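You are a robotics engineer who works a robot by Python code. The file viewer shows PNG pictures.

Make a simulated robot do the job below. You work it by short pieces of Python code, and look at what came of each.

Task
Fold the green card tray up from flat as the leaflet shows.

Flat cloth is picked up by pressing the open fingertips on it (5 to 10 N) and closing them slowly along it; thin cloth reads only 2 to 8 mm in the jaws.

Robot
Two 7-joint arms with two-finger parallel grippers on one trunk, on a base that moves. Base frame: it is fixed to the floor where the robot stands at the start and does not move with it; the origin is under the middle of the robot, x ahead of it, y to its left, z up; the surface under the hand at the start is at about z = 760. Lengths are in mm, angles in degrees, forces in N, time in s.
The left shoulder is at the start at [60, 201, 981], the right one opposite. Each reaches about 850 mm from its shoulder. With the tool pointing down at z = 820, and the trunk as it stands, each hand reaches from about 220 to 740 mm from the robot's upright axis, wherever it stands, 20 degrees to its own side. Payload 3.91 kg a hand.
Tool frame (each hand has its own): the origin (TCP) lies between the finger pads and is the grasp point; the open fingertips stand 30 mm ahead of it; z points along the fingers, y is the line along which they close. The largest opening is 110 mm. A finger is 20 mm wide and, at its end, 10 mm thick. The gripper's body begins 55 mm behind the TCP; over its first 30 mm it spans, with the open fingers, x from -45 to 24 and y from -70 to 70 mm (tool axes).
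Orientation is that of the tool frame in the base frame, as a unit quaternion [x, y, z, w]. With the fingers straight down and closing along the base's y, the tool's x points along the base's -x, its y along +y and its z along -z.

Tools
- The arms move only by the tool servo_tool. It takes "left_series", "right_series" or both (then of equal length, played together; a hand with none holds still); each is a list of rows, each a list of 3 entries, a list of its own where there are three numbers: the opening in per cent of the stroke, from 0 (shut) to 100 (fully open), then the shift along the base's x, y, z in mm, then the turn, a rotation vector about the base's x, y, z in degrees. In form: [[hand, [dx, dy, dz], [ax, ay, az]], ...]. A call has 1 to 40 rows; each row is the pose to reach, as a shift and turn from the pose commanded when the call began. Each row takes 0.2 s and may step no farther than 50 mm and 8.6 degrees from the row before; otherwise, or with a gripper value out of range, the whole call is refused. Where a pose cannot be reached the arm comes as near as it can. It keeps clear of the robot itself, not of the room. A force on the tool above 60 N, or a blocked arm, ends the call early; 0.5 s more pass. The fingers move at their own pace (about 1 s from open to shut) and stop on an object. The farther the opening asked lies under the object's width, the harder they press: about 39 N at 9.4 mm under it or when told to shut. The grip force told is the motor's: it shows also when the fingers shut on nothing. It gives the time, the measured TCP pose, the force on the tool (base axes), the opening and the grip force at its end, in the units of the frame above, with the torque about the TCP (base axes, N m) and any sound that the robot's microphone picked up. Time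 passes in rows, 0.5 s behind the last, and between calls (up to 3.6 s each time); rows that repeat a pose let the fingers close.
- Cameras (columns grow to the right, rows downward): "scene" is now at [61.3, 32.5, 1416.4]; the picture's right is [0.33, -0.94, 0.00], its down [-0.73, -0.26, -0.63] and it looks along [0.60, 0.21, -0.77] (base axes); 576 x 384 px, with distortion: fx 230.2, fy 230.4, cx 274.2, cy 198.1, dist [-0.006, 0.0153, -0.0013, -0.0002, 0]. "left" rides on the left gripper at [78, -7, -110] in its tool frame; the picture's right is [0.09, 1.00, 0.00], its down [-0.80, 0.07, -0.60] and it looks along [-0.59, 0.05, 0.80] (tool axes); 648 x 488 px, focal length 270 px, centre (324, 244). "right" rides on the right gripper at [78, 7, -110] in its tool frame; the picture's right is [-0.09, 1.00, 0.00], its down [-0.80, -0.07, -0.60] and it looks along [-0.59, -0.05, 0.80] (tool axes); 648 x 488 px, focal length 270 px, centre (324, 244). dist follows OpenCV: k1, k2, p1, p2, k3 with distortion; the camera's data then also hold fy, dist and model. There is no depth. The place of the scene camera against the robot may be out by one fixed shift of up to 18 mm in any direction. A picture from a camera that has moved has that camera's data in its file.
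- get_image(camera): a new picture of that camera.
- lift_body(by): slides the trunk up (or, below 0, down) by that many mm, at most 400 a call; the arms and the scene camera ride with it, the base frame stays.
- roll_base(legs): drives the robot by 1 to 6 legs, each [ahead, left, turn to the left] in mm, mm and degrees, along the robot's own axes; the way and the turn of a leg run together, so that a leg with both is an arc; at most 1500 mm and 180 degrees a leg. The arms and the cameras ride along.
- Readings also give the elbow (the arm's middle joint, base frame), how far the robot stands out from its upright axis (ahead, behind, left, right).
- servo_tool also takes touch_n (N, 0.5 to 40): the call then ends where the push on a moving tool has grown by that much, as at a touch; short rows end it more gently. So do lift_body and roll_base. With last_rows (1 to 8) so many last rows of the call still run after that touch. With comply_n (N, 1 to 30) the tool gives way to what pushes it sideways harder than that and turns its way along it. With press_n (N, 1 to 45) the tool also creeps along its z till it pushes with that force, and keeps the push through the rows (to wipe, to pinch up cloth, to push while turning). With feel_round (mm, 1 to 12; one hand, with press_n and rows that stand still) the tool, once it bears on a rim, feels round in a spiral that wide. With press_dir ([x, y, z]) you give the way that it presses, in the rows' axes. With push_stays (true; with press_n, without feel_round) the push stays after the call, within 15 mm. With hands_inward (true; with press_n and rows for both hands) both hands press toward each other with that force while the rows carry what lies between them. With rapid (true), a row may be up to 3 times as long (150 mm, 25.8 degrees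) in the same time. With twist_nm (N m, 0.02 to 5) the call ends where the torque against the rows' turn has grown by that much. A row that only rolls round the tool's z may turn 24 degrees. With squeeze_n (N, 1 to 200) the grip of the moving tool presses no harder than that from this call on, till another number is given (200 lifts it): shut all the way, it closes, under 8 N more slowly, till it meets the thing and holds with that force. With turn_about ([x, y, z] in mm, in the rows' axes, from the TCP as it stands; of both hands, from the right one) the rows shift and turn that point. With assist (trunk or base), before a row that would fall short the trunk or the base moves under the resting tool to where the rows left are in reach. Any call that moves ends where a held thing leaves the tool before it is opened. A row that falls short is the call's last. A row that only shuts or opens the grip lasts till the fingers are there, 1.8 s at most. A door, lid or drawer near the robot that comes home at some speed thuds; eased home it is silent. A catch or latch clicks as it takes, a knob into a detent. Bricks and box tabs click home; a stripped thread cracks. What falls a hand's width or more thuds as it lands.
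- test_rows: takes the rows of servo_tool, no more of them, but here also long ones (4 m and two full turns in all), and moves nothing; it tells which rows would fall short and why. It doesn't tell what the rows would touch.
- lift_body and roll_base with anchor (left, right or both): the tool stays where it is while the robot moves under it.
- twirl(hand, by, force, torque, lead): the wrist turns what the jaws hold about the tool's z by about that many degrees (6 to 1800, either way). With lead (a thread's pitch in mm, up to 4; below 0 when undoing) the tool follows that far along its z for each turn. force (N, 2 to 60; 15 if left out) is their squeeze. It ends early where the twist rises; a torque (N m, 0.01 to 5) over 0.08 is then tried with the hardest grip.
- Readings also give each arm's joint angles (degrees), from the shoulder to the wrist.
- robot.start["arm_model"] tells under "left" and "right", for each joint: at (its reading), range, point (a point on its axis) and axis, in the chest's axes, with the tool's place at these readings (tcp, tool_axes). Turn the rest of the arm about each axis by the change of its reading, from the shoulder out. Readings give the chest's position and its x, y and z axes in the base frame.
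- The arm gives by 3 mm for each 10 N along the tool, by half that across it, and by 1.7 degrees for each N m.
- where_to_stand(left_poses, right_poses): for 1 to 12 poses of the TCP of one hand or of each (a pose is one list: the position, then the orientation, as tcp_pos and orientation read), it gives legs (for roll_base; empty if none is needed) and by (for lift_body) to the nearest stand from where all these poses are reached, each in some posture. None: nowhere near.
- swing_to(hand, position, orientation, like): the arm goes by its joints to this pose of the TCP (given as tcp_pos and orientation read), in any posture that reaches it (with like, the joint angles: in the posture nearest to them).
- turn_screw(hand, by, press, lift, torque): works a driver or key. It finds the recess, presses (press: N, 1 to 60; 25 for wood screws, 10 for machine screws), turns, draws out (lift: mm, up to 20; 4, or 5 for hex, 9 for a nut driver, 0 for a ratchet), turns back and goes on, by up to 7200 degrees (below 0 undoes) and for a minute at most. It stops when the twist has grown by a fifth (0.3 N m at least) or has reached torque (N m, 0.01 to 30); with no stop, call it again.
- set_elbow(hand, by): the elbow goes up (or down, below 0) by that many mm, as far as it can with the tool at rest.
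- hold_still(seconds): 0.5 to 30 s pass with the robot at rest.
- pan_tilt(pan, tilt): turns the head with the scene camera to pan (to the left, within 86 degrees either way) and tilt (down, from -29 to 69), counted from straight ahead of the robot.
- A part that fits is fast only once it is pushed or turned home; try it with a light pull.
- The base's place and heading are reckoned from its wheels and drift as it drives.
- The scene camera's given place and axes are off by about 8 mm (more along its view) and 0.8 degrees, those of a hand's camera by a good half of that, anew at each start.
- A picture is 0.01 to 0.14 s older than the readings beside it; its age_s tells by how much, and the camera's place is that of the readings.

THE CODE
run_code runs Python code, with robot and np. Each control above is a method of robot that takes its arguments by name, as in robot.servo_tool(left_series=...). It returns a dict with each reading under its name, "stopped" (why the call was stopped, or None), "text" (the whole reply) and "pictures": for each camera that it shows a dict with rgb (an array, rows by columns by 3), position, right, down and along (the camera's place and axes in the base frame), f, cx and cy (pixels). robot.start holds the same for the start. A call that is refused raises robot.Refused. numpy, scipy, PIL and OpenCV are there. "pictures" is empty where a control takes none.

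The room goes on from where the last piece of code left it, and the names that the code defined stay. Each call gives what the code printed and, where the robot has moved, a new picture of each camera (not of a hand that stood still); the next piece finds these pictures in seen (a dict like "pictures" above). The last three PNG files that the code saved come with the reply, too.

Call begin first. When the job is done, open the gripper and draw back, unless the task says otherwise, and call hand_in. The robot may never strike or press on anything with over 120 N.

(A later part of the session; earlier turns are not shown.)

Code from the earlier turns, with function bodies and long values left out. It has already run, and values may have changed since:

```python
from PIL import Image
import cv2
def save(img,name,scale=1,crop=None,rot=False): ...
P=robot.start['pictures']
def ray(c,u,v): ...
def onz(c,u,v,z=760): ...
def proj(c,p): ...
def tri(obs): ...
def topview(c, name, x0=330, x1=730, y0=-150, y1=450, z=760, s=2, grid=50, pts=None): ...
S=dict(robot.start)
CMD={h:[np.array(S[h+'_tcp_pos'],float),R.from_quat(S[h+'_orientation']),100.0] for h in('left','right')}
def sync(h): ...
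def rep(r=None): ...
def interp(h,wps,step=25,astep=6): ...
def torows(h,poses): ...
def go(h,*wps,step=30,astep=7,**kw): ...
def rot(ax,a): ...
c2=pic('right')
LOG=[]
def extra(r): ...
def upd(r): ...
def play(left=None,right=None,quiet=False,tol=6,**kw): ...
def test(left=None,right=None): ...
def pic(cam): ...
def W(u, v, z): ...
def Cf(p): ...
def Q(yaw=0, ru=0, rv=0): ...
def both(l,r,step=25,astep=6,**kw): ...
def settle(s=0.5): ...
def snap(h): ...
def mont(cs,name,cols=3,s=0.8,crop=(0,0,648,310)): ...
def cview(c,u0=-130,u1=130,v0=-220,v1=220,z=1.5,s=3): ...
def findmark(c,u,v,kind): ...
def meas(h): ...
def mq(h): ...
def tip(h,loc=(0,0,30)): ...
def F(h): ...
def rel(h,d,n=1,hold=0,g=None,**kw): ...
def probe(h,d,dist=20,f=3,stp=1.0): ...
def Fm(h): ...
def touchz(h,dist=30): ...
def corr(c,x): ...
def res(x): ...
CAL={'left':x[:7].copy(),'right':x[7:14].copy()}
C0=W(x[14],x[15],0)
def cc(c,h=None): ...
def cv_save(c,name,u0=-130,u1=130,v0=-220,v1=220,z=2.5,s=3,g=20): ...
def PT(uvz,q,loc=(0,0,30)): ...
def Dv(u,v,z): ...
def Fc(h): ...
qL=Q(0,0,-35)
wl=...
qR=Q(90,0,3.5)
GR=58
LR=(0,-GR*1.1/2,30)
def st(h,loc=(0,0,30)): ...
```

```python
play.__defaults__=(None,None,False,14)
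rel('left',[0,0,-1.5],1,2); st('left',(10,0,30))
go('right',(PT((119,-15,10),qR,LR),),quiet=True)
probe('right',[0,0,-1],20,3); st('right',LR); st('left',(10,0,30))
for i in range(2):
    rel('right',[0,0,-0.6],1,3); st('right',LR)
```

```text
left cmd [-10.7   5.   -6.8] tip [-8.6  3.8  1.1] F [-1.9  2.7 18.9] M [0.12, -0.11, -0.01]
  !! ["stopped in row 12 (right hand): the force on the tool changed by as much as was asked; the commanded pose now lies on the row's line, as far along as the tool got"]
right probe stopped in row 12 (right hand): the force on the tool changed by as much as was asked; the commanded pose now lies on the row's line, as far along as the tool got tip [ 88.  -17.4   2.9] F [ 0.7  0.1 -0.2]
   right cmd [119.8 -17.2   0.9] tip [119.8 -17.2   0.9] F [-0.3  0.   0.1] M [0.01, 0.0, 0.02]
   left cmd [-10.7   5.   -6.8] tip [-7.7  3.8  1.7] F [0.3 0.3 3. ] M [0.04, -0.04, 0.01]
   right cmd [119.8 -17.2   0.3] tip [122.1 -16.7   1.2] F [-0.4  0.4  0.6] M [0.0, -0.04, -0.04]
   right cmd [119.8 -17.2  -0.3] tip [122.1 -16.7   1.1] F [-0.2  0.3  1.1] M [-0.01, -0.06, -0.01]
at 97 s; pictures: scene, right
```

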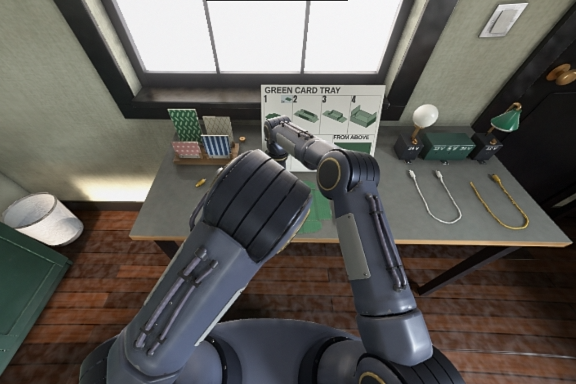

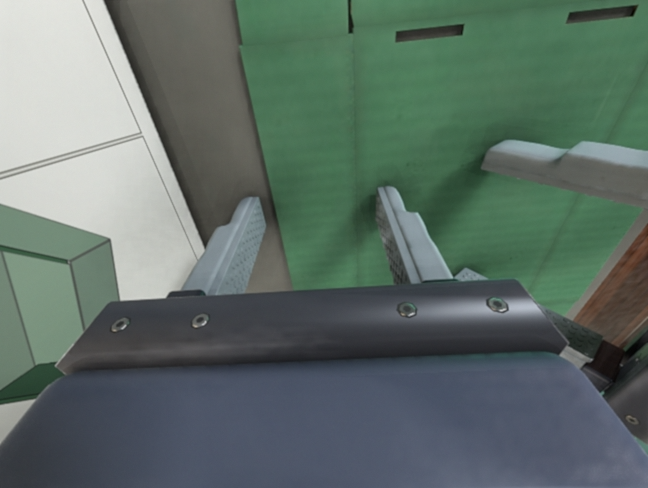

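```python
def hold(h,f=20,d=(0,0,-1),n=6):
    g=CMD[h][2]
    r=upd(robot.servo_tool(**{h+'_series':[[g,[0,0,0],[0,0,0]]]*n},press_n=f,press_dir=list(map(float,d)),push_stays=True))
    sync(h); st(h); return r
r=hold('left',20,n=10)
rel('right',[0,0,-0.6],1,3); st('right',LR); st('left')
for i in range(14):
    rel('right',Dv(-1,0,0),1,2); st('right',LR)
    if Fc('right')[0]>4: break
st('left')
```

```text
left cmd [0.5 3.8 7.2] tip [0.5 3.8 7.2] F [-1.5  1.8 18.2] M [0.12, -0.11, -0.01]
   right cmd [119.8 -17.2  -0.9] tip [119.9 -17.4   1.1] F [-0.2 -0.3  4. ] M [0.07, -0.09, -0.02]
   left cmd [0.5 3.8 7.2] tip [0.5 3.8 7.2] F [-1.4  2.8 19.1] M [0.14, -0.15, -0.01]
   right cmd [118.8 -17.2  -0.9] tip [119.8 -17.3   1.1] F [ 1.8 -0.2  3.8] M [0.03, -0.19, -0.01]
   right cmd [117.8 -17.2  -0.9] tip [119.8 -17.3   1. ] F [2.1 0.6 3.6] M [0.06, -0.21, -0.01]
   right cmd [116.8 -17.2  -0.9] tip [119.7 -16.5   1. ] F [2.8 0.2 3.3] M [0.06, -0.22, -0.05]
   right cmd [115.8 -17.2  -0.9] tip [119.6 -15.7   1.1] F [ 3.2 -0.3  3.3] M [0.07, -0.24, -0.03]
   right cmd [114.8 -17.2  -0.9] tip [118.1 -16.6   0.3] F [ 3.  -0.   2.8] M [0.06, -0.19, -0.01]
   right cmd [113.8 -17.2  -0.9] tip [115.3 -16.8  -0.6] F [ 1.9 -0.2  1.9] M [0.0, -0.1, 0.01]
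   right cmd [112.8 -17.2  -0.9] tip [114.8 -16.3   0.6] F [1.7 0.5 1.4] M [0.04, -0.13, 0.0]
   right cmd [111.8 -17.2  -0.9] tip [114.6 -16.4   0.5] F [3.4 0.2 3.4] M [0.1, -0.17, -0.02]
   right cmd [110.8 -17.2  -0.9] tip [114.6 -17.2   0.7] F [5.9 0.3 1.5] M [0.03, -0.22, 0.0]
   left cmd [0.5 3.8 7.2] tip [0.5 3.8 7.2] F [-2.2  2.8 19.5] M [0.1, -0.12, 0.0]
at 107 s; pictures: scene, right
```

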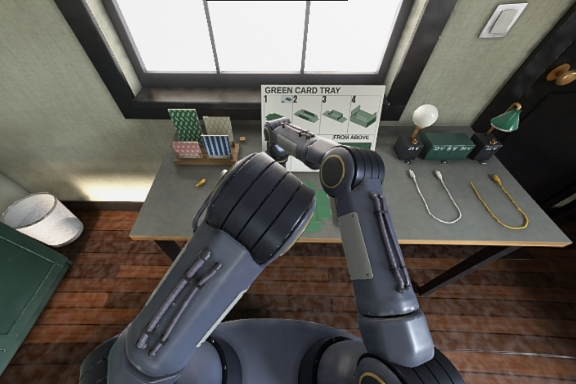

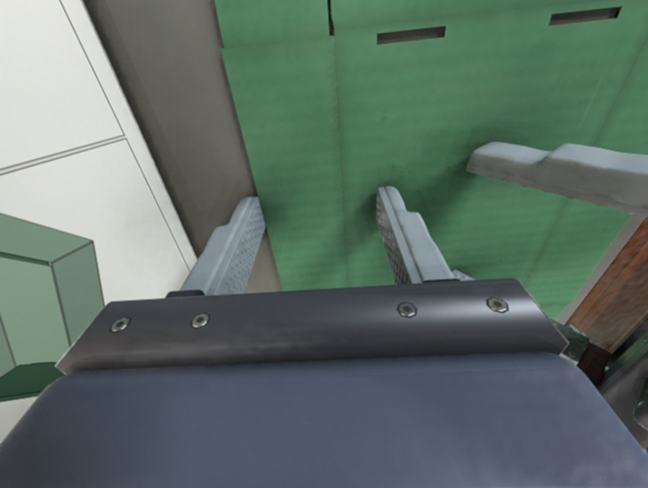

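```python
rel('right',Dv(-2,0,0),1,2); st('right',LR)
p0=CMD['right'][0].copy()
for a in (3,6,10,15,20):
    d=Dv(-42*(1-np.cos(np.radians(a))),0,42*np.sin(np.radians(a)))
    play(right=[(p0+d,qR,GR)]*3,quiet=True); print(a,end=''); st('right',LR)
st('left')
```

```text
right cmd [108.8 -17.2  -0.9] tip [113.1 -17.1   0. ] F [10.2  0.7  0.3] M [0.1, -0.3, 0.01]
3   right cmd [108.8 -17.3   1.3] tip [112.8 -18.2   2.6] F [10.2 -0.2 -0.2] M [0.07, -0.29, 0.01]
6   right cmd [108.6 -17.3   3.5] tip [111.6 -18.1   4.6] F [ 9.3  0.7 -0.8] M [0.07, -0.26, 0.0]
10   right cmd [108.2 -17.3   6.4] tip [109.4 -19.2   5. ] F [0.2 0.  0.3] M [0.01, -0.01, -0.02]
15   right cmd [107.4 -17.3  10. ] tip [108.1 -16.5   8.9] F [-0.5  0.2  0.1] M [0.0, -0.02, 0.05]
20   right cmd [106.3 -17.3  13.5] tip [107.2 -16.9  12.6] F [-0.1 -0.1  0. ] M [0.01, -0.02, 0.0]
   left cmd [0.5 3.8 7.2] tip [-1.1  3.7  6.9] F [-2.   1.6 21.7] M [0.16, -0.12, -0.08]
at 111 s; pictures: scene, right
```

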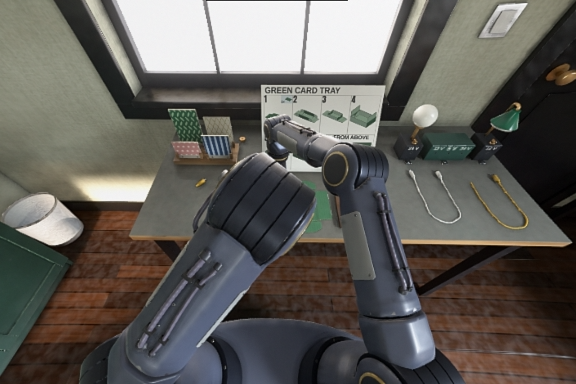

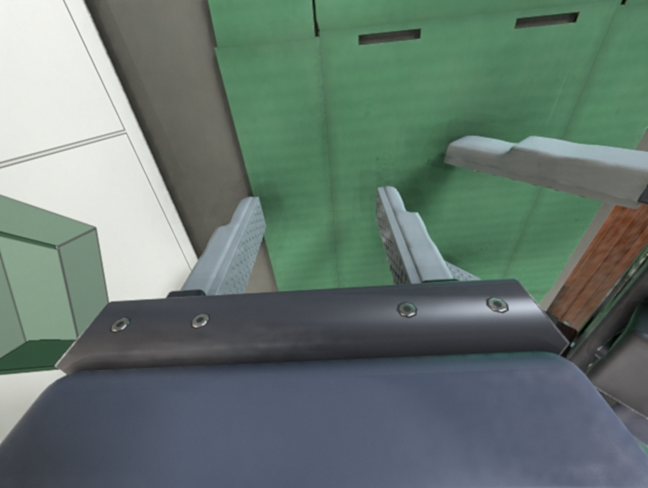

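```python
c=snap('right'); save(c,'a.png',5,(180,110,420,300))
cv_save(cc(c),'b.png',u0=-70,u1=150,v0=-130,v1=60,s=5,g=10)
print(S['right_opening'],S['right_grip_force'])
```

```text
64.0 0.1
at 111 s; pictures: a.png, b.png
```

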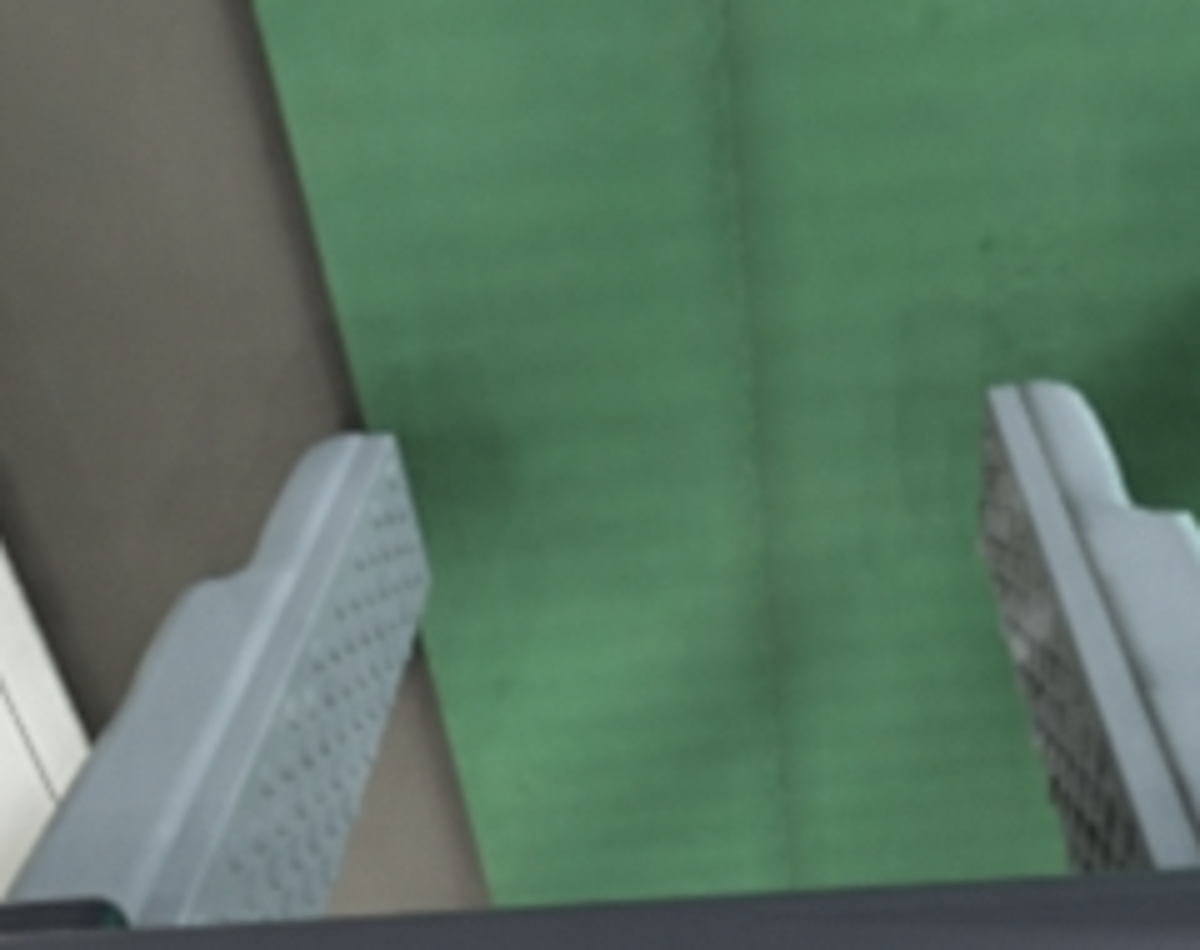

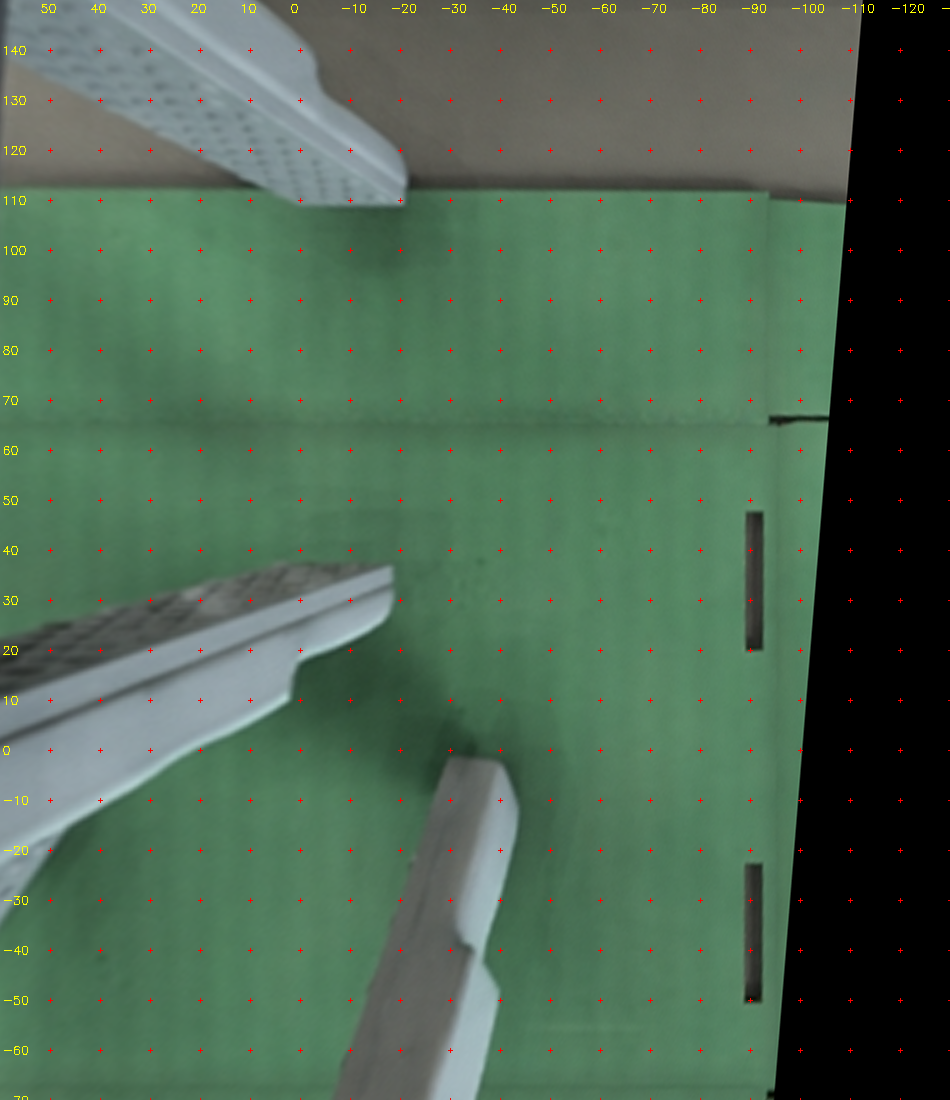

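```python
qR=Q(90,0,2.2); GR=70; LR=(0,-GR*1.1/2,30)
go('right',(PT((117,-17,12),qR,LR),qR,GR),quiet=True); rel('right',[0,0,0],1,2)
go('right',(PT((117,-17,0),qR,LR),),step=4,quiet=True); st('right',LR)
for i in range(6):
    if Fc('right')[2]>1.5: break
    rel('right',[0,0,-0.6],1,2); st('right',LR)
for i in range(10):
    rel('right',Dv(-1,0,0),1,2); st('right',LR)
    f=Fc('right')
    if f[0]-f[2]>3.0: break
```

```text
right cmd [117. -17.   0.] tip [117.7 -16.8   1.9] F [-0.1  0.3  0. ] M [-0.07, -0.01, -0.03]
   right cmd [117.  -17.   -0.6] tip [117.6 -16.9   1.8] F [ 0.5 -0.1  0.7] M [0.07, -0.07, 0.0]
   right cmd [117.  -17.   -1.2] tip [117.7 -16.8   1.9] F [0.6 0.2 3.4] M [0.08, -0.14, -0.01]
   right cmd [116.  -17.   -1.2] tip [117.5 -16.8   1.8] F [2.8 0.8 3.7] M [0.03, -0.26, 0.01]
   right cmd [115.  -17.   -1.2] tip [117.  -17.3   1.3] F [2.8 0.3 3.5] M [0.07, -0.23, -0.01]
   right cmd [114.  -17.   -1.2] tip [115.9 -17.9  -0.4] F [ 2.  -0.1  1.9] M [0.02, -0.15, -0.02]
   right cmd [113.  -17.   -1.2] tip [115.7 -17.8  -0.6] F [ 3.2 -0.1  3.2] M [0.02, -0.24, -0.01]
   right cmd [112.  -17.   -1.2] tip [114.2 -16.8   0.7] F [ 2.8 -0.   1.5] M [0.05, -0.2, -0.01]
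   right cmd [111.  -17.   -1.2] tip [114.1 -16.7   0.5] F [3.2 0.2 3.1] M [0.07, -0.24, -0.01]
   right cmd [110.  -17.   -1.2] tip [113.9 -16.8   0.6] F [5.7 0.1 1. ] M [0.02, -0.2, 0.03]
at 120 s; pictures: scene, right
```

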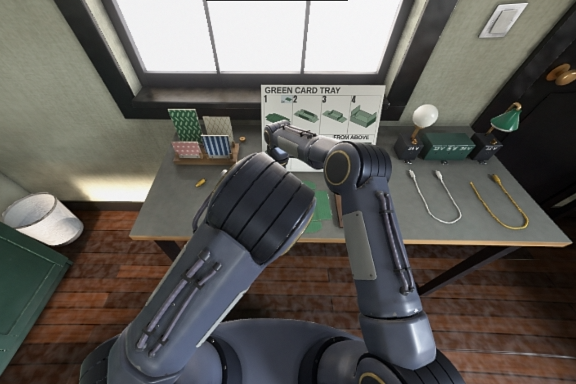

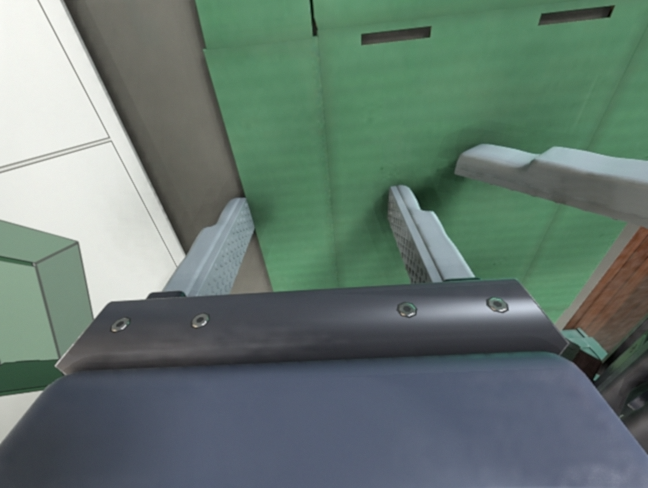

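```python
p0=CMD['right'][0].copy()
w=[(p0+Dv(-46*(1-np.cos(np.radians(a))),0,44*np.sin(np.radians(a))),qR,GR) for a in (5,10,15,20,25,30,30)]
play(right=w,quiet=True); st('right',LR); st('left')
```

```text
right cmd [103.8 -17.   20.8] tip [108.2 -18.4  20.7] F [5.7 0.1 1. ] M [0.05, -0.27, -0.03]
   left cmd [0.5 3.8 7.2] tip [-1.2  3.5  6.9] F [-2.3  0.7 19.7] M [0.11, -0.14, -0.07]
at 121 s; pictures: scene, right
```

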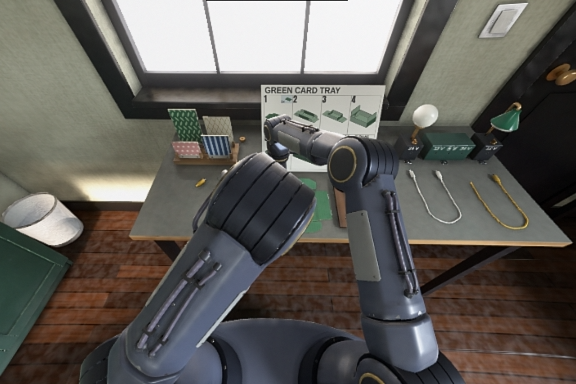

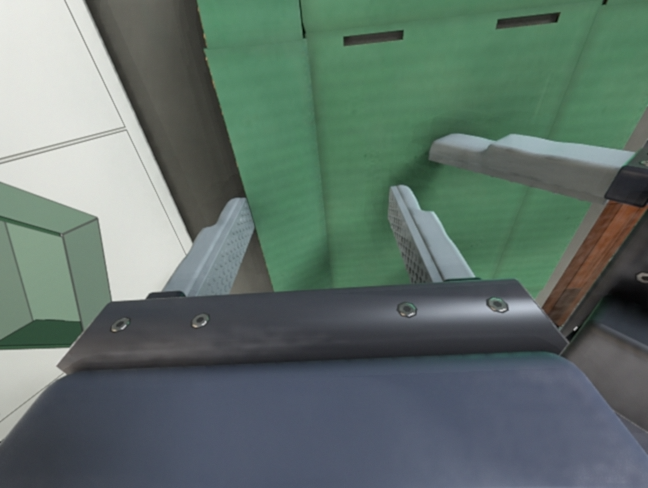

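```python
p,e=tri([(c2,494.3,198),(P['scene'],286,84)]); print('leaflet top-left',Cf(p),e)
def arcpose(a,r,tilt,uc=68.0,v=-17,zc=0.5):
    q=Q(90,0,tilt); return (PT((uc+r*np.cos(np.radians(a)),v,zc+r*np.sin(np.radians(a))),q,LR),q,GR)
# present commanded radius about (68,0.5)
t=Cf(CMD['right'][0]+CMD['right'][1].apply(LR)); print(np.hypot(t[0]-68,t[2]-0.5),np.degrees(np.arctan2(t[2]-0.5,t[0]-68)))
w=[arcpose(a,r,ti) for a,r,ti in [(35,41.3,4),(40,41.3,6),(45,41.3,8),(50,41.3,10),(55,41.3,12),(60,41,14),(65,40.5,16),(70,40,18)]]
play(right=w+[w[-1]],quiet=True); st('right',LR)
w=[arcpose(a,r,ti) for a,r,ti in [(75,39,20),(80,38,22),(85,37,24),(90,36,25)]]
play(right=w+[w[-1]],quiet=True); st('right',LR); st('left')
```

```text
leaflet top-left [317.4  39.1 264.6] [3.3921259220864397, 3.392125922086762]
41.187287497568136 29.529428092213102
   right cmd [ 81.7 -17.   38.1] tip [ 82.7 -16.9  39. ] F [5.7 0.1 1. ] M [-0.01, -0.06, -0.04]
   right cmd [ 68.  -17.   36.5] tip [ 70.5 -17.9  35.8] F [5.7 0.1 1. ] M [0.05, -0.12, -0.01]
   left cmd [0.5 3.8 7.2] tip [-1.1  3.6  6.9] F [-2.3  0.7 19.7] M [0.09, -0.09, -0.07]
at 125 s; pictures: scene, right
```

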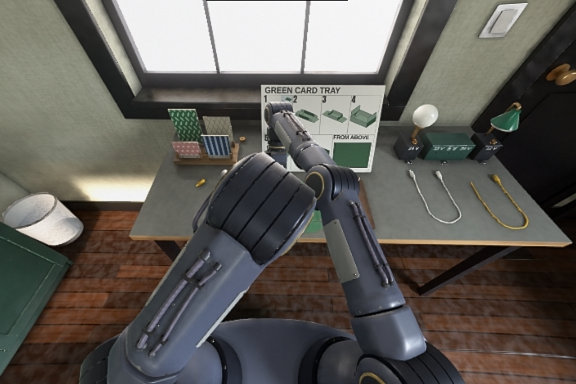

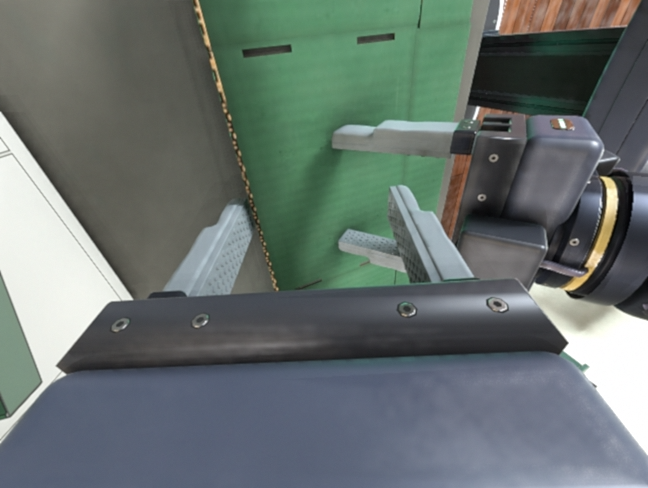

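```python
def upd(r):
    for k in ('left_mean force','right_mean force'): S.pop(k,None)
    S.update({k:v for k,v in r.items() if k!='pictures'}); LOG.append(r['text'])
    e=extra(r)
    if e: print('  !!',e)
    return r
A=dict(far=0,near=0,eFL=0,eFR=0,eNL=0,eNR=0,L=0,R=0,fL=0,fR=0)
ZH=1.5
def model(A):
    out={}; rad=np.radians
    out['base']=np.array([[66,93.5,ZH],[66,-93.5,ZH],[-66,-93.5,ZH],[-66,93.5,ZH]])
    for nm,s,t in(('far',1,'F'),('near',-1,'N')):
        a=rad(A[nm]); d=np.array([s*np.cos(a),0,np.sin(a)]); n=np.array([-s*np.sin(a),0,np.cos(a)]); o=np.array([s*66,0,ZH])
        ev=np.array([0,1.,0])
        out[nm]=np.array([o+93*ev,o+93*ev+46*d,o-93*ev+46*d,o-93*ev])
        for sv,e in((1,'L'),(-1,'R')):
            b=rad(A['e'+t+e]); m=sv*ev*np.cos(b)+n*np.sin(b); oo=o+sv*93*ev
            out['e'+t+e]=np.array([oo+y*d+x*m for x,y in[(0,2),(57,2.3),(61,6),(61,29),(36,43),(0,44.5)]])
    for e,sv in(('L',1),('R',-1)):
        eu=np.array([1.,0,0]); o=np.array([0,sv*93.5,ZH]); a=rad(A[e]); f=rad(A['f'+e])
        dd=lambda a:np.array([0,sv*np.cos(a),np.sin(a)])
        o1=o+48.5*dd(a); o2=o1+4.5*dd(a+f/2); o3=o2+45.5*dd(a+f)
        out[e]=np.array([o+67*eu,o1+67*eu,o1-67*eu,o-67*eu]); out['f'+e]=np.array([o2+64*eu,o3+61*eu,o3-61*eu,o2-64*eu])
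    return out
def overlay(c,A,name=None,s=2,crop=(0,0,648,320),keys=None,cal=True):
    c_=cc(c) if (cal and c.get('hand') in CAL) else c
    im=cv2.resize(np.ascontiguousarray(c['rgb']).astype(np.uint8),None,fx=s,fy=s,interpolation=cv2.INTER_CUBIC)
    for k,poly in model(A).items():
        if keys and k not in keys: continue
        for i in range(len(poly)):
            pts=np.array([W(*(poly[i]+(poly[(i+1)%len(poly)]-poly[i])*t)) for t in np.linspace(0,1,16)])
            ok=(pts-c_['position'])@c_['along']>10
            for px in proj(c_,pts[ok]) if ok.any() else []:
                if np.abs(px).max()<3000: cv2.circle(im,(int((px[0]+.5)*s),int((px[1]+.5)*s)),1,(255,0,0),-1)
    x0,y0,x1,y1=crop; im=im[int(y0*s):int(y1*s),int(x0*s):int(x1*s)]
    if name: Image.fromarray(im).save(name)
    return im
rel('right',[0,0,0],1,3); st('right',LR)
w=[arcpose(a,36,28) for a in (97,104,111,118,125)]
play(right=w+[w[-1]]*3,quiet=True); st('right',LR)
c=snap('right'); A['far']=122; i1=overlay(c,A)
w=[arcpose(a,36,28) for a in (115,105,95,85,75,65,55)]
play(right=w+[w[-1]]*3,quiet=True); st('right',LR)
c=snap('right'); A['far']=90; i2=overlay(c,A)
Image.fromarray(np.vstack([i1,i2])).save('a.png')
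```

```text
right cmd [ 68.  -17.   36.5] tip [ 70.2 -17.9  35.8] F [2.7 0.3 1.1] M [-0.02, -0.18, 0.0]
   right cmd [ 47.4 -17.   30. ] tip [ 49.  -17.1  30.5] F [2.6 0.2 0.4] M [0.02, -0.13, 0.02]
  !! ['right hand out of reach, approached as far as the arm can: row 3 (row 3: joint 6 at its end (1 is at the shoulder); short by 4.0 mm and 0.0 degrees)']
  !! pose error right 27.612191792748
t=128.2 stop=None
  left: [554.4, 188.2, 791.1] q=[-0.074, 0.947, 0.024, 0.312] F=[-0.6, 1.1, 18.9] M=[0.11, -0.13, -0.11] op=76.4 g=0.1
  right: [617.2, 179.4, 839.6] q=[0.74, -0.629, -0.156, 0.183] F=[1.7, 0.5, 0.5] M=[0.02, -0.02, 0.03] op=77.3 g=0.5
Traceback (most recent call last):
  File "code27", line 44, in <module>
    play(right=w+[w[-1]]*3,quiet=True); st('right',LR)
    ~~~~^^^^^^^^^^^^^^^^^^^^^^^^^^^^^^
  File "code7", line 28, in play
    rep(r); raise RuntimeError('pose error')
            ^^^^^^^^^^^^^^^^^^^^^^^^^^^^^^^^
RuntimeError: pose error
at 128 s; pictures: scene, right
```

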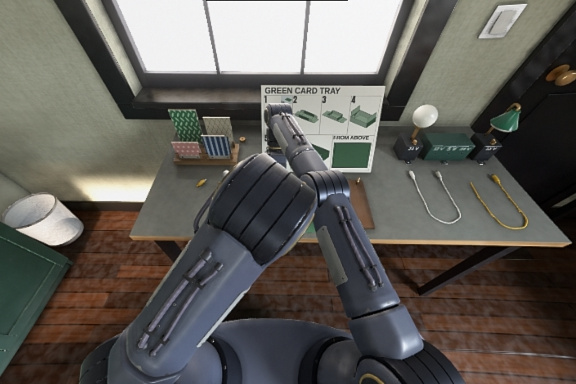

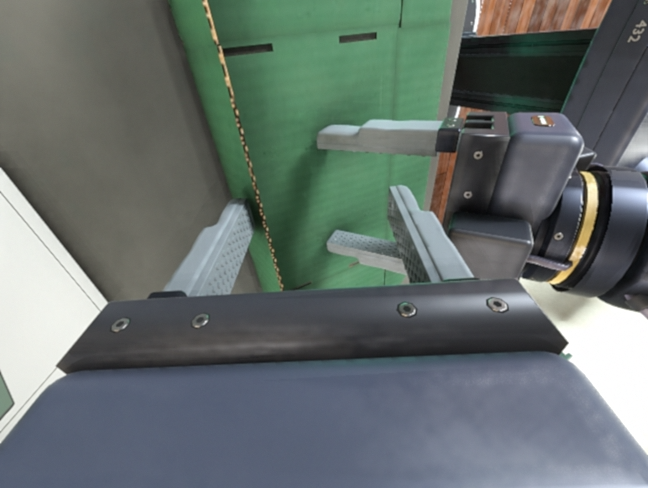

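```python
settle(); sync('right'); st('right',LR); print(S['right_joint angles'])
w=interp('right',[(PT((70,-17,37),Q(90,0,18),LR),Q(90,0,18)),(PT((92,-17,37),Q(90,0,8),LR),Q(90,0,8))],6,3)
test(right=w)
play(right=w+[w[-1]]*3,quiet=True); st('right',LR)
c=snap('right'); A['far']=80; i2=overlay(c,A)
Image.fromarray(np.vstack([i1,i2])).save('a.png')
```

```text
right cmd [ 61.6 -15.1  35. ] tip [ 61.6 -15.1  35. ] F [ 1.2 -0.5  0.5] M [0.05, -0.06, -0.02]
[-17.9, 87.9, -8.8, 9.1, -1.9, 115.5, -71.5]
every row is in reach
   right cmd [ 92. -17.  37.] tip [ 91.1 -19.7  38.5] F [-0.  -0.2 -0.3] M [0.0, -0.01, -0.03]
at 131 s; pictures: scene, right, a.png
```

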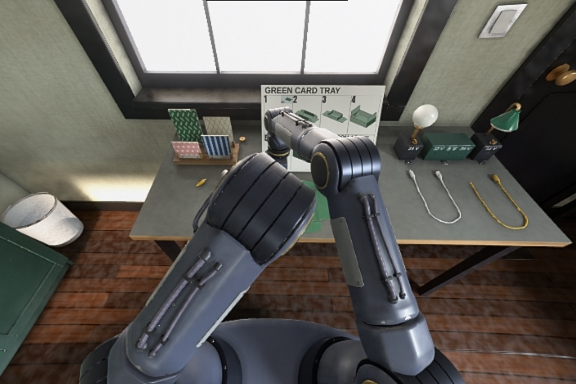

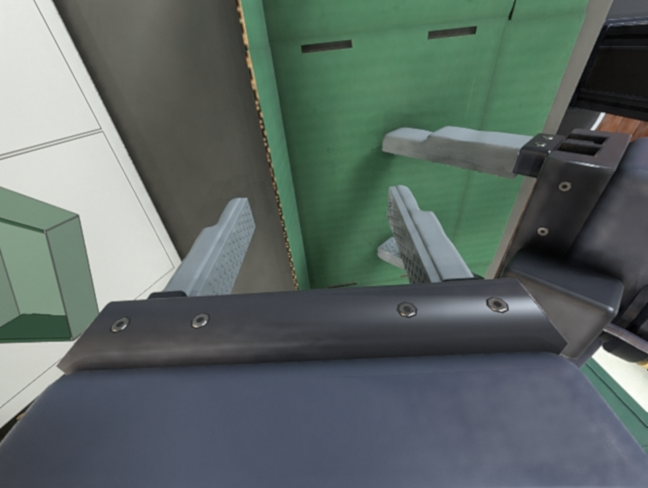

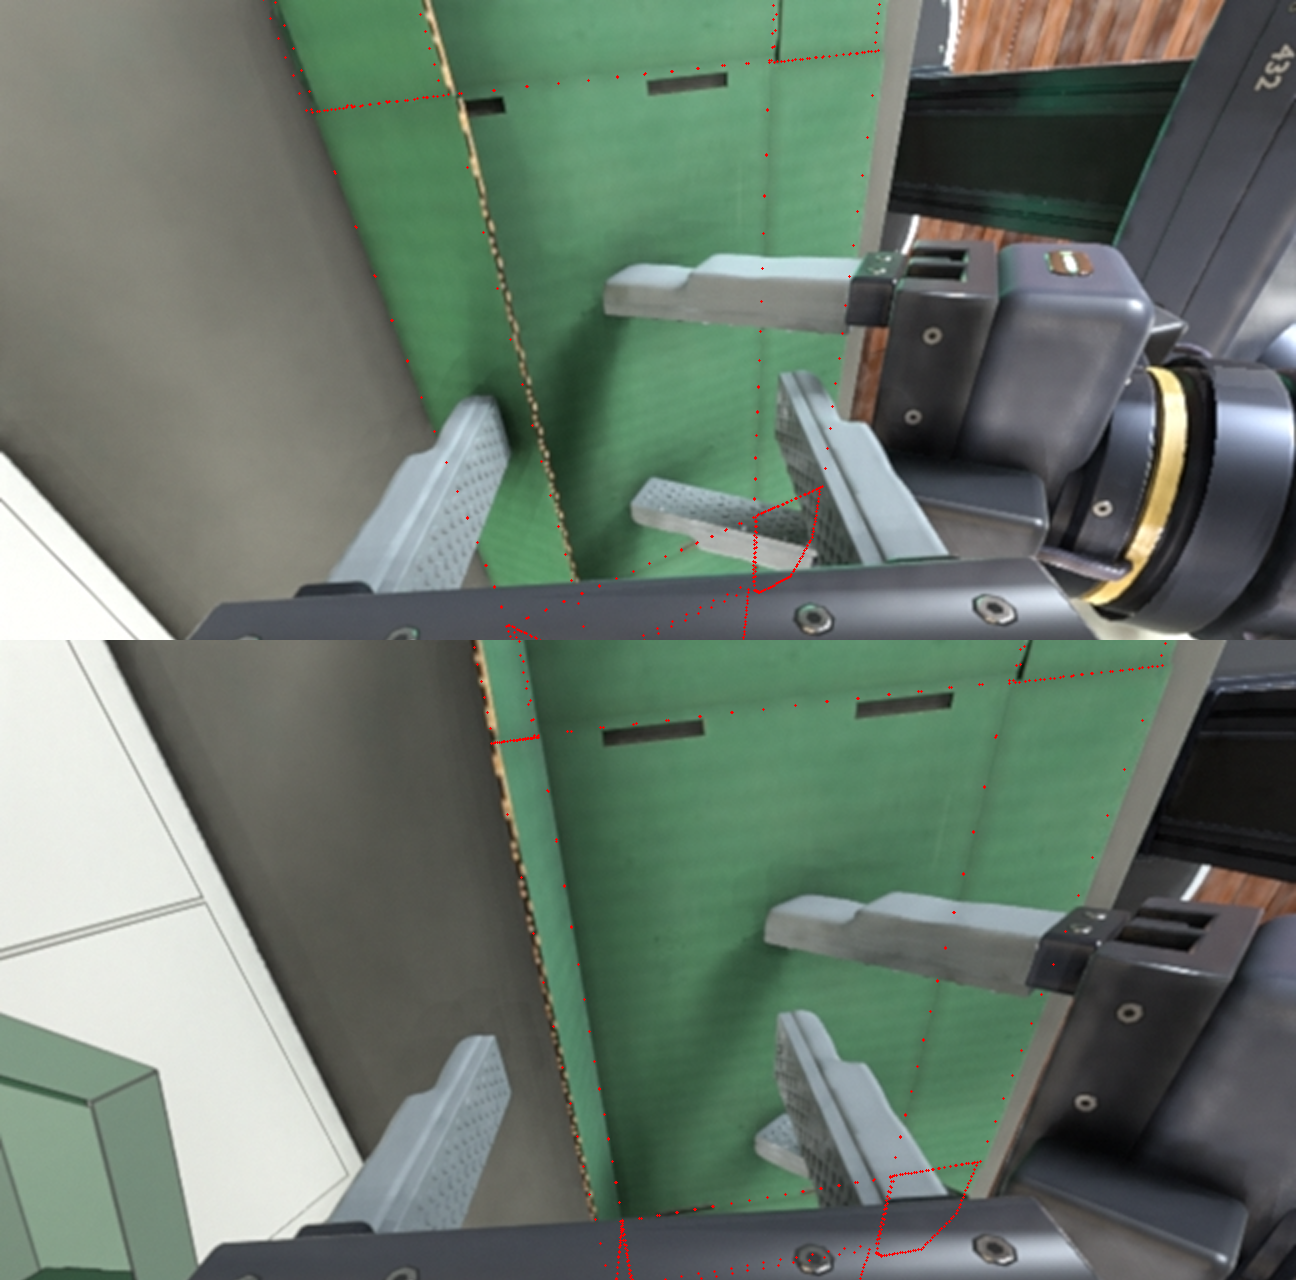

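```python
w=[arcpose(a,r,ti) for a,r,ti in [(65,38,11),(75,37,15),(85,36,18),(95,36,21),(105,36,24),(115,36,26),(123,36,28),(130,36,29),(135,36,30)]]
back=[arcpose(a,r,ti) for a,r,ti in [(128,36,27),(120,36,24),(110,36,21),(100,36,18),(90,36,15),(80,37,12),(70,38,10),(62,40,8)]]
t=test(right=w+back)
if t.startswith('every'):
    play(right=w+[w[-1]]*3,quiet=True); st('right',LR)
    c=snap('right'); A['far']=133; i1=overlay(c,A)
    play(right=back+[back[-1]]*3,quiet=True); st('right',LR)
    c=snap('right'); A['far']=90; i2=overlay(c,A)
    Image.fromarray(np.vstack([i1,i2])).save('a.png')
```

```text
every row is in reach
   right cmd [ 42.5 -17.   26. ] tip [ 44.6 -19.4  27.7] F [3.2 0.8 2.1] M [0.01, -0.1, 0.02]
   right cmd [ 86.8 -17.   35.8] tip [ 87.3 -19.2  37.2] F [0.1 0.1 0.1] M [0.0, 0.02, -0.02]
at 136 s; pictures: scene, right, a.png
```

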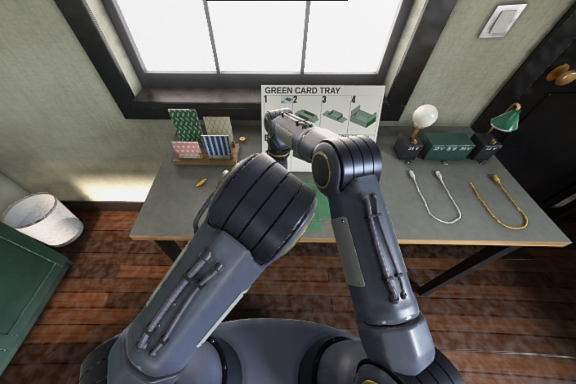

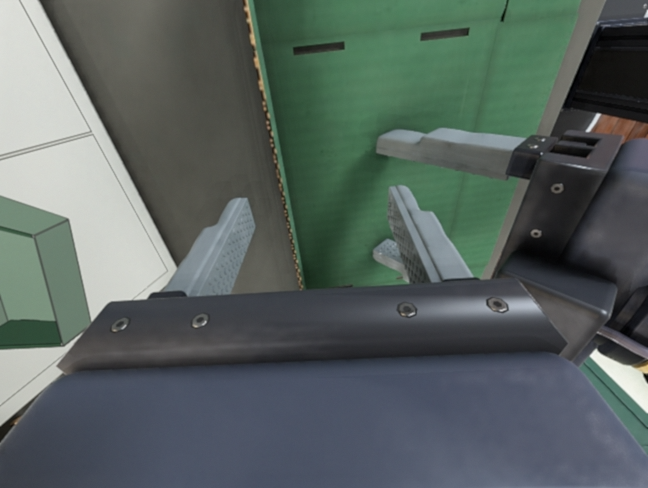

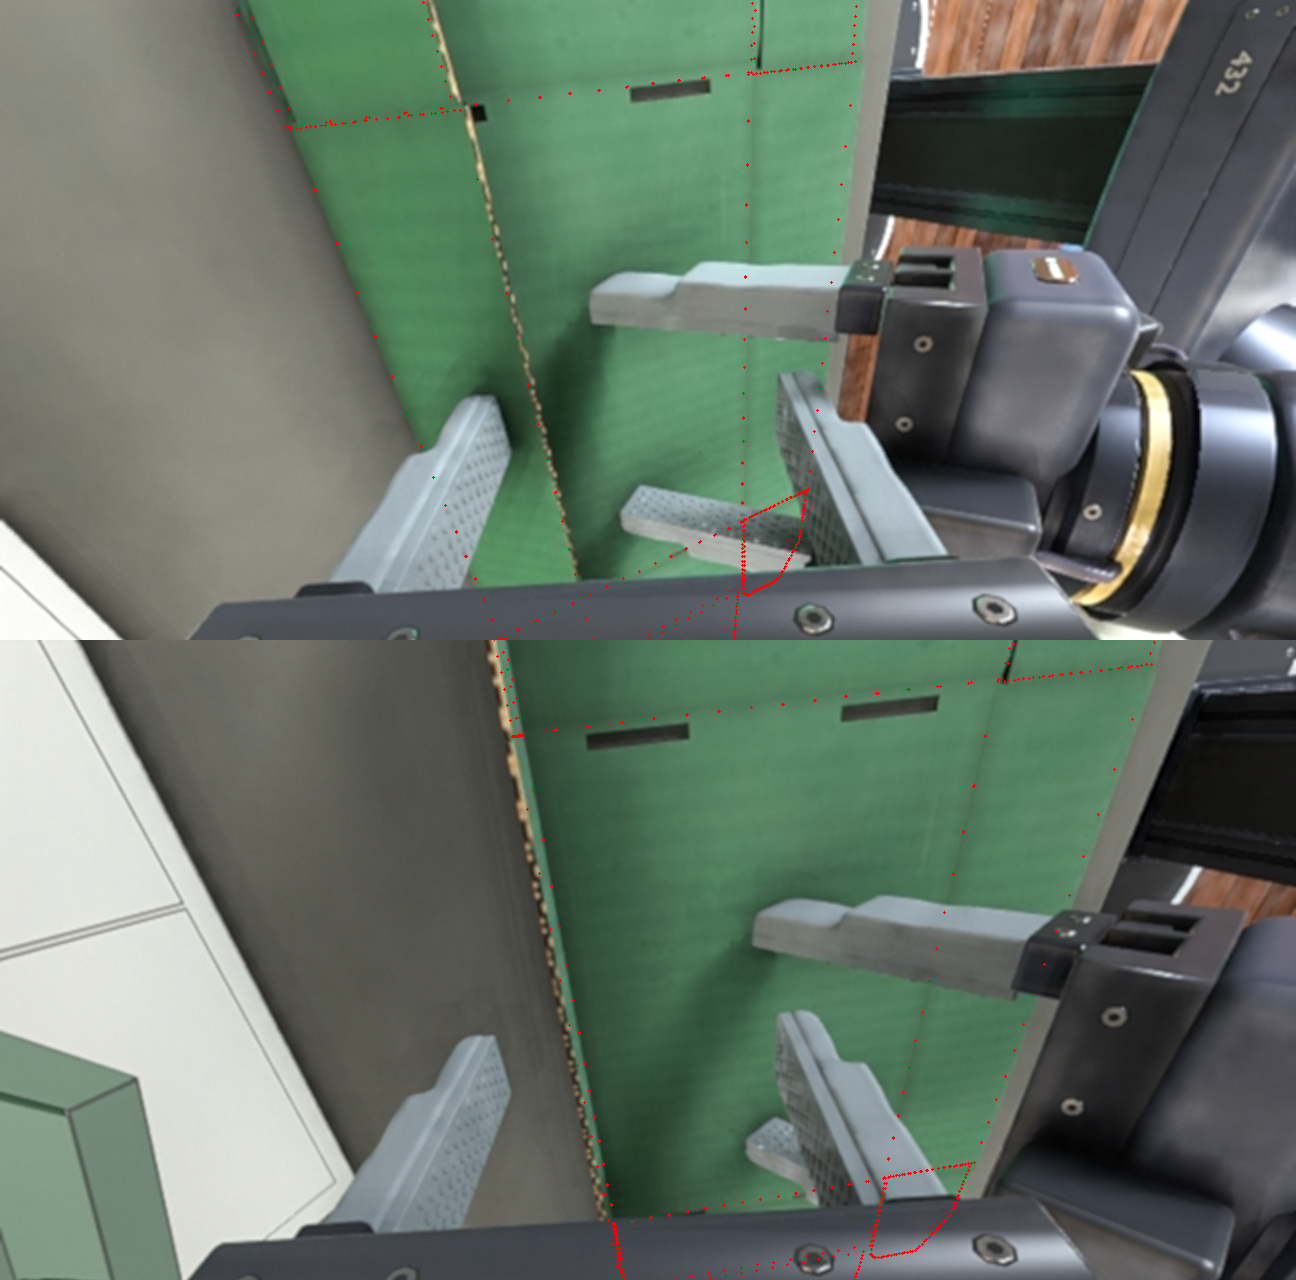

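```python
A['far']=88
def resync(*hs):
    settle()
    for h in hs or ('left','right'): sync(h)
go('right',(PT((90,-17,75),Q(90,0,5),LR),Q(90,0,5)),(W(30,-110,130),Q(90)),quiet=True)
rel('left',[0,0,40],4,1); resync(); st('left')
qL=Q(-90,-25); GL=66
wl=interp('left',[(W(-10,40,110),Q(-20,-10,-25)),(W(10,80,110),qL,GL),(PT((13,62,40),qL,(10,0,30)),),(PT((13,62,6),qL,(10,0,30)),)],20,6)
t=test(left=wl)
if t.startswith('every'):
    play(left=wl+[wl[-1]],quiet=True); st('left',(10,0,30))
    c=snap('left'); overlay(c,A,'a.png')
```

```text
left cmd [-0.7  3.6 38.8] tip [-0.7  3.6 38.8] F [ 0.3 -0.1 -0.2] M [-0.02, 0.03, 0.01]
every row is in reach
   left cmd [13. 62.  6.] tip [12.8 63.3  6.5] F [ 0.6 -0.7 -1.4] M [-0.03, 0.01, -0.01]
at 144 s; pictures: scene, right, left, a.png
```

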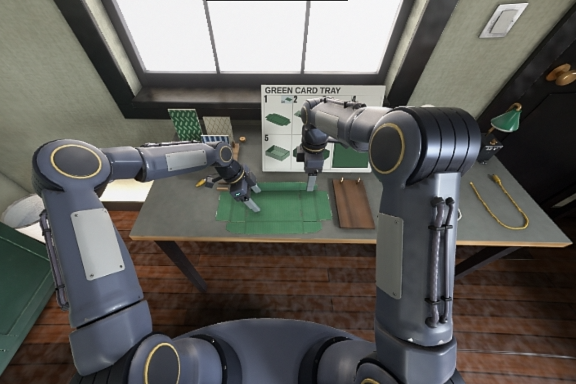

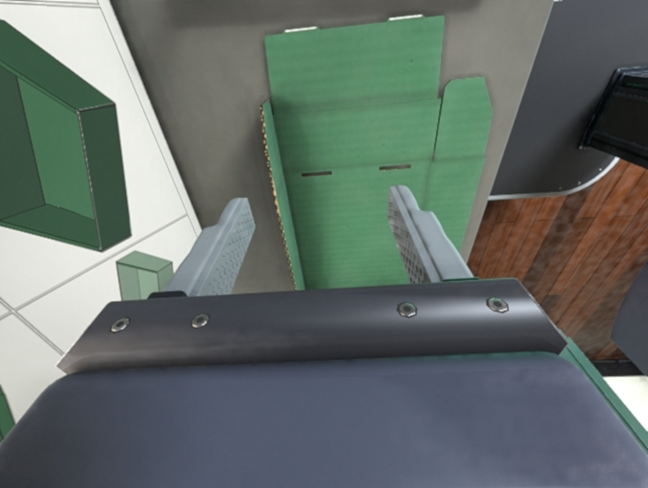

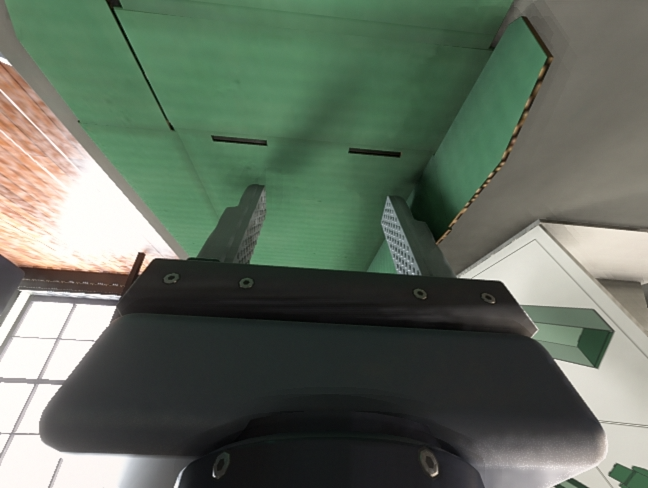

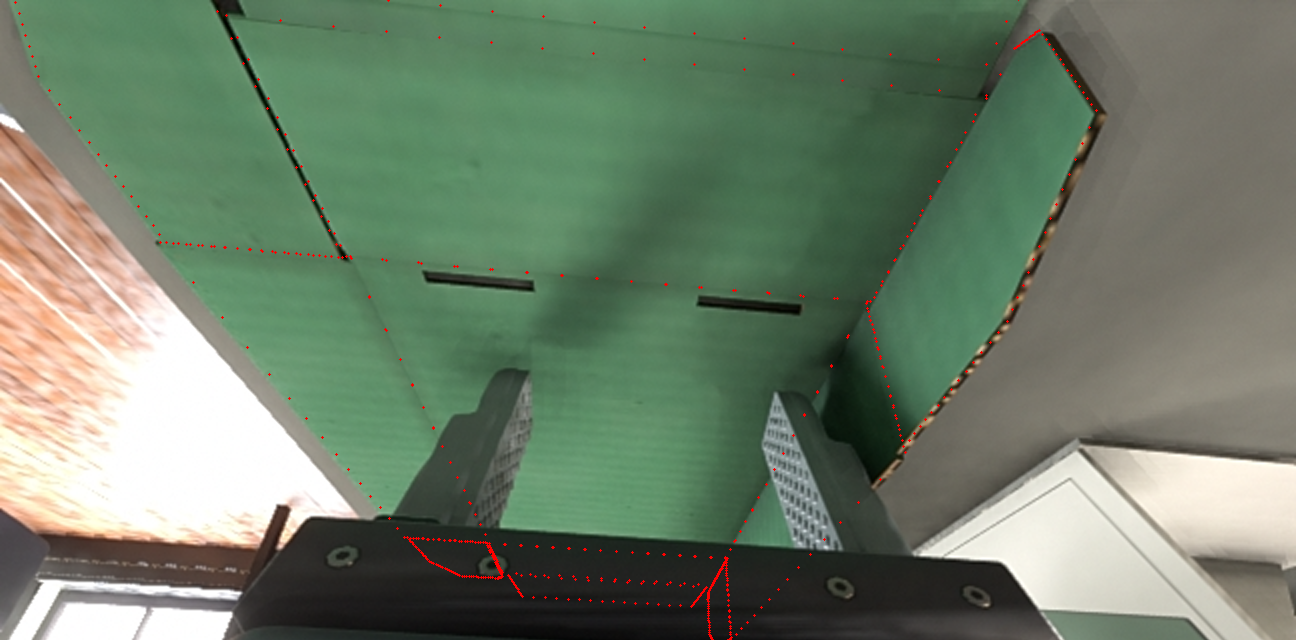

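```python
GL=50
go('left',(PT((21,64,5),qL,(10,0,30)),qL,GL),quiet=True); rel('left',[0,0,0],1,2)
hold('left',24,n=12)
qR=Q(90,0,-2.2); GR=70; LR=(0,GR*1.1/2,30)
wr=interp('right',[(PT((-117,-8,90),qR,LR),qR,GR),(PT((-117,-8,12),qR,LR),)],20,6)
t=test(right=wr)
play(right=wr+[wr[-1]],quiet=True); st('right',LR)
c=snap('right'); overlay(c,A,'a.png')
```

```text
left cmd [20.6 56.5  5.5] tip [20.6 56.5  5.5] F [-3.3  2.1 20.5] M [-0.04, 0.13, -0.02]
every row is in reach
   right cmd [-117.   -8.   12.] tip [-117.6   -8.2   14.3] F [0.6 0.  0.8] M [-0.02, 0.01, 0.02]
at 151 s; pictures: scene, right, left, a.png
```

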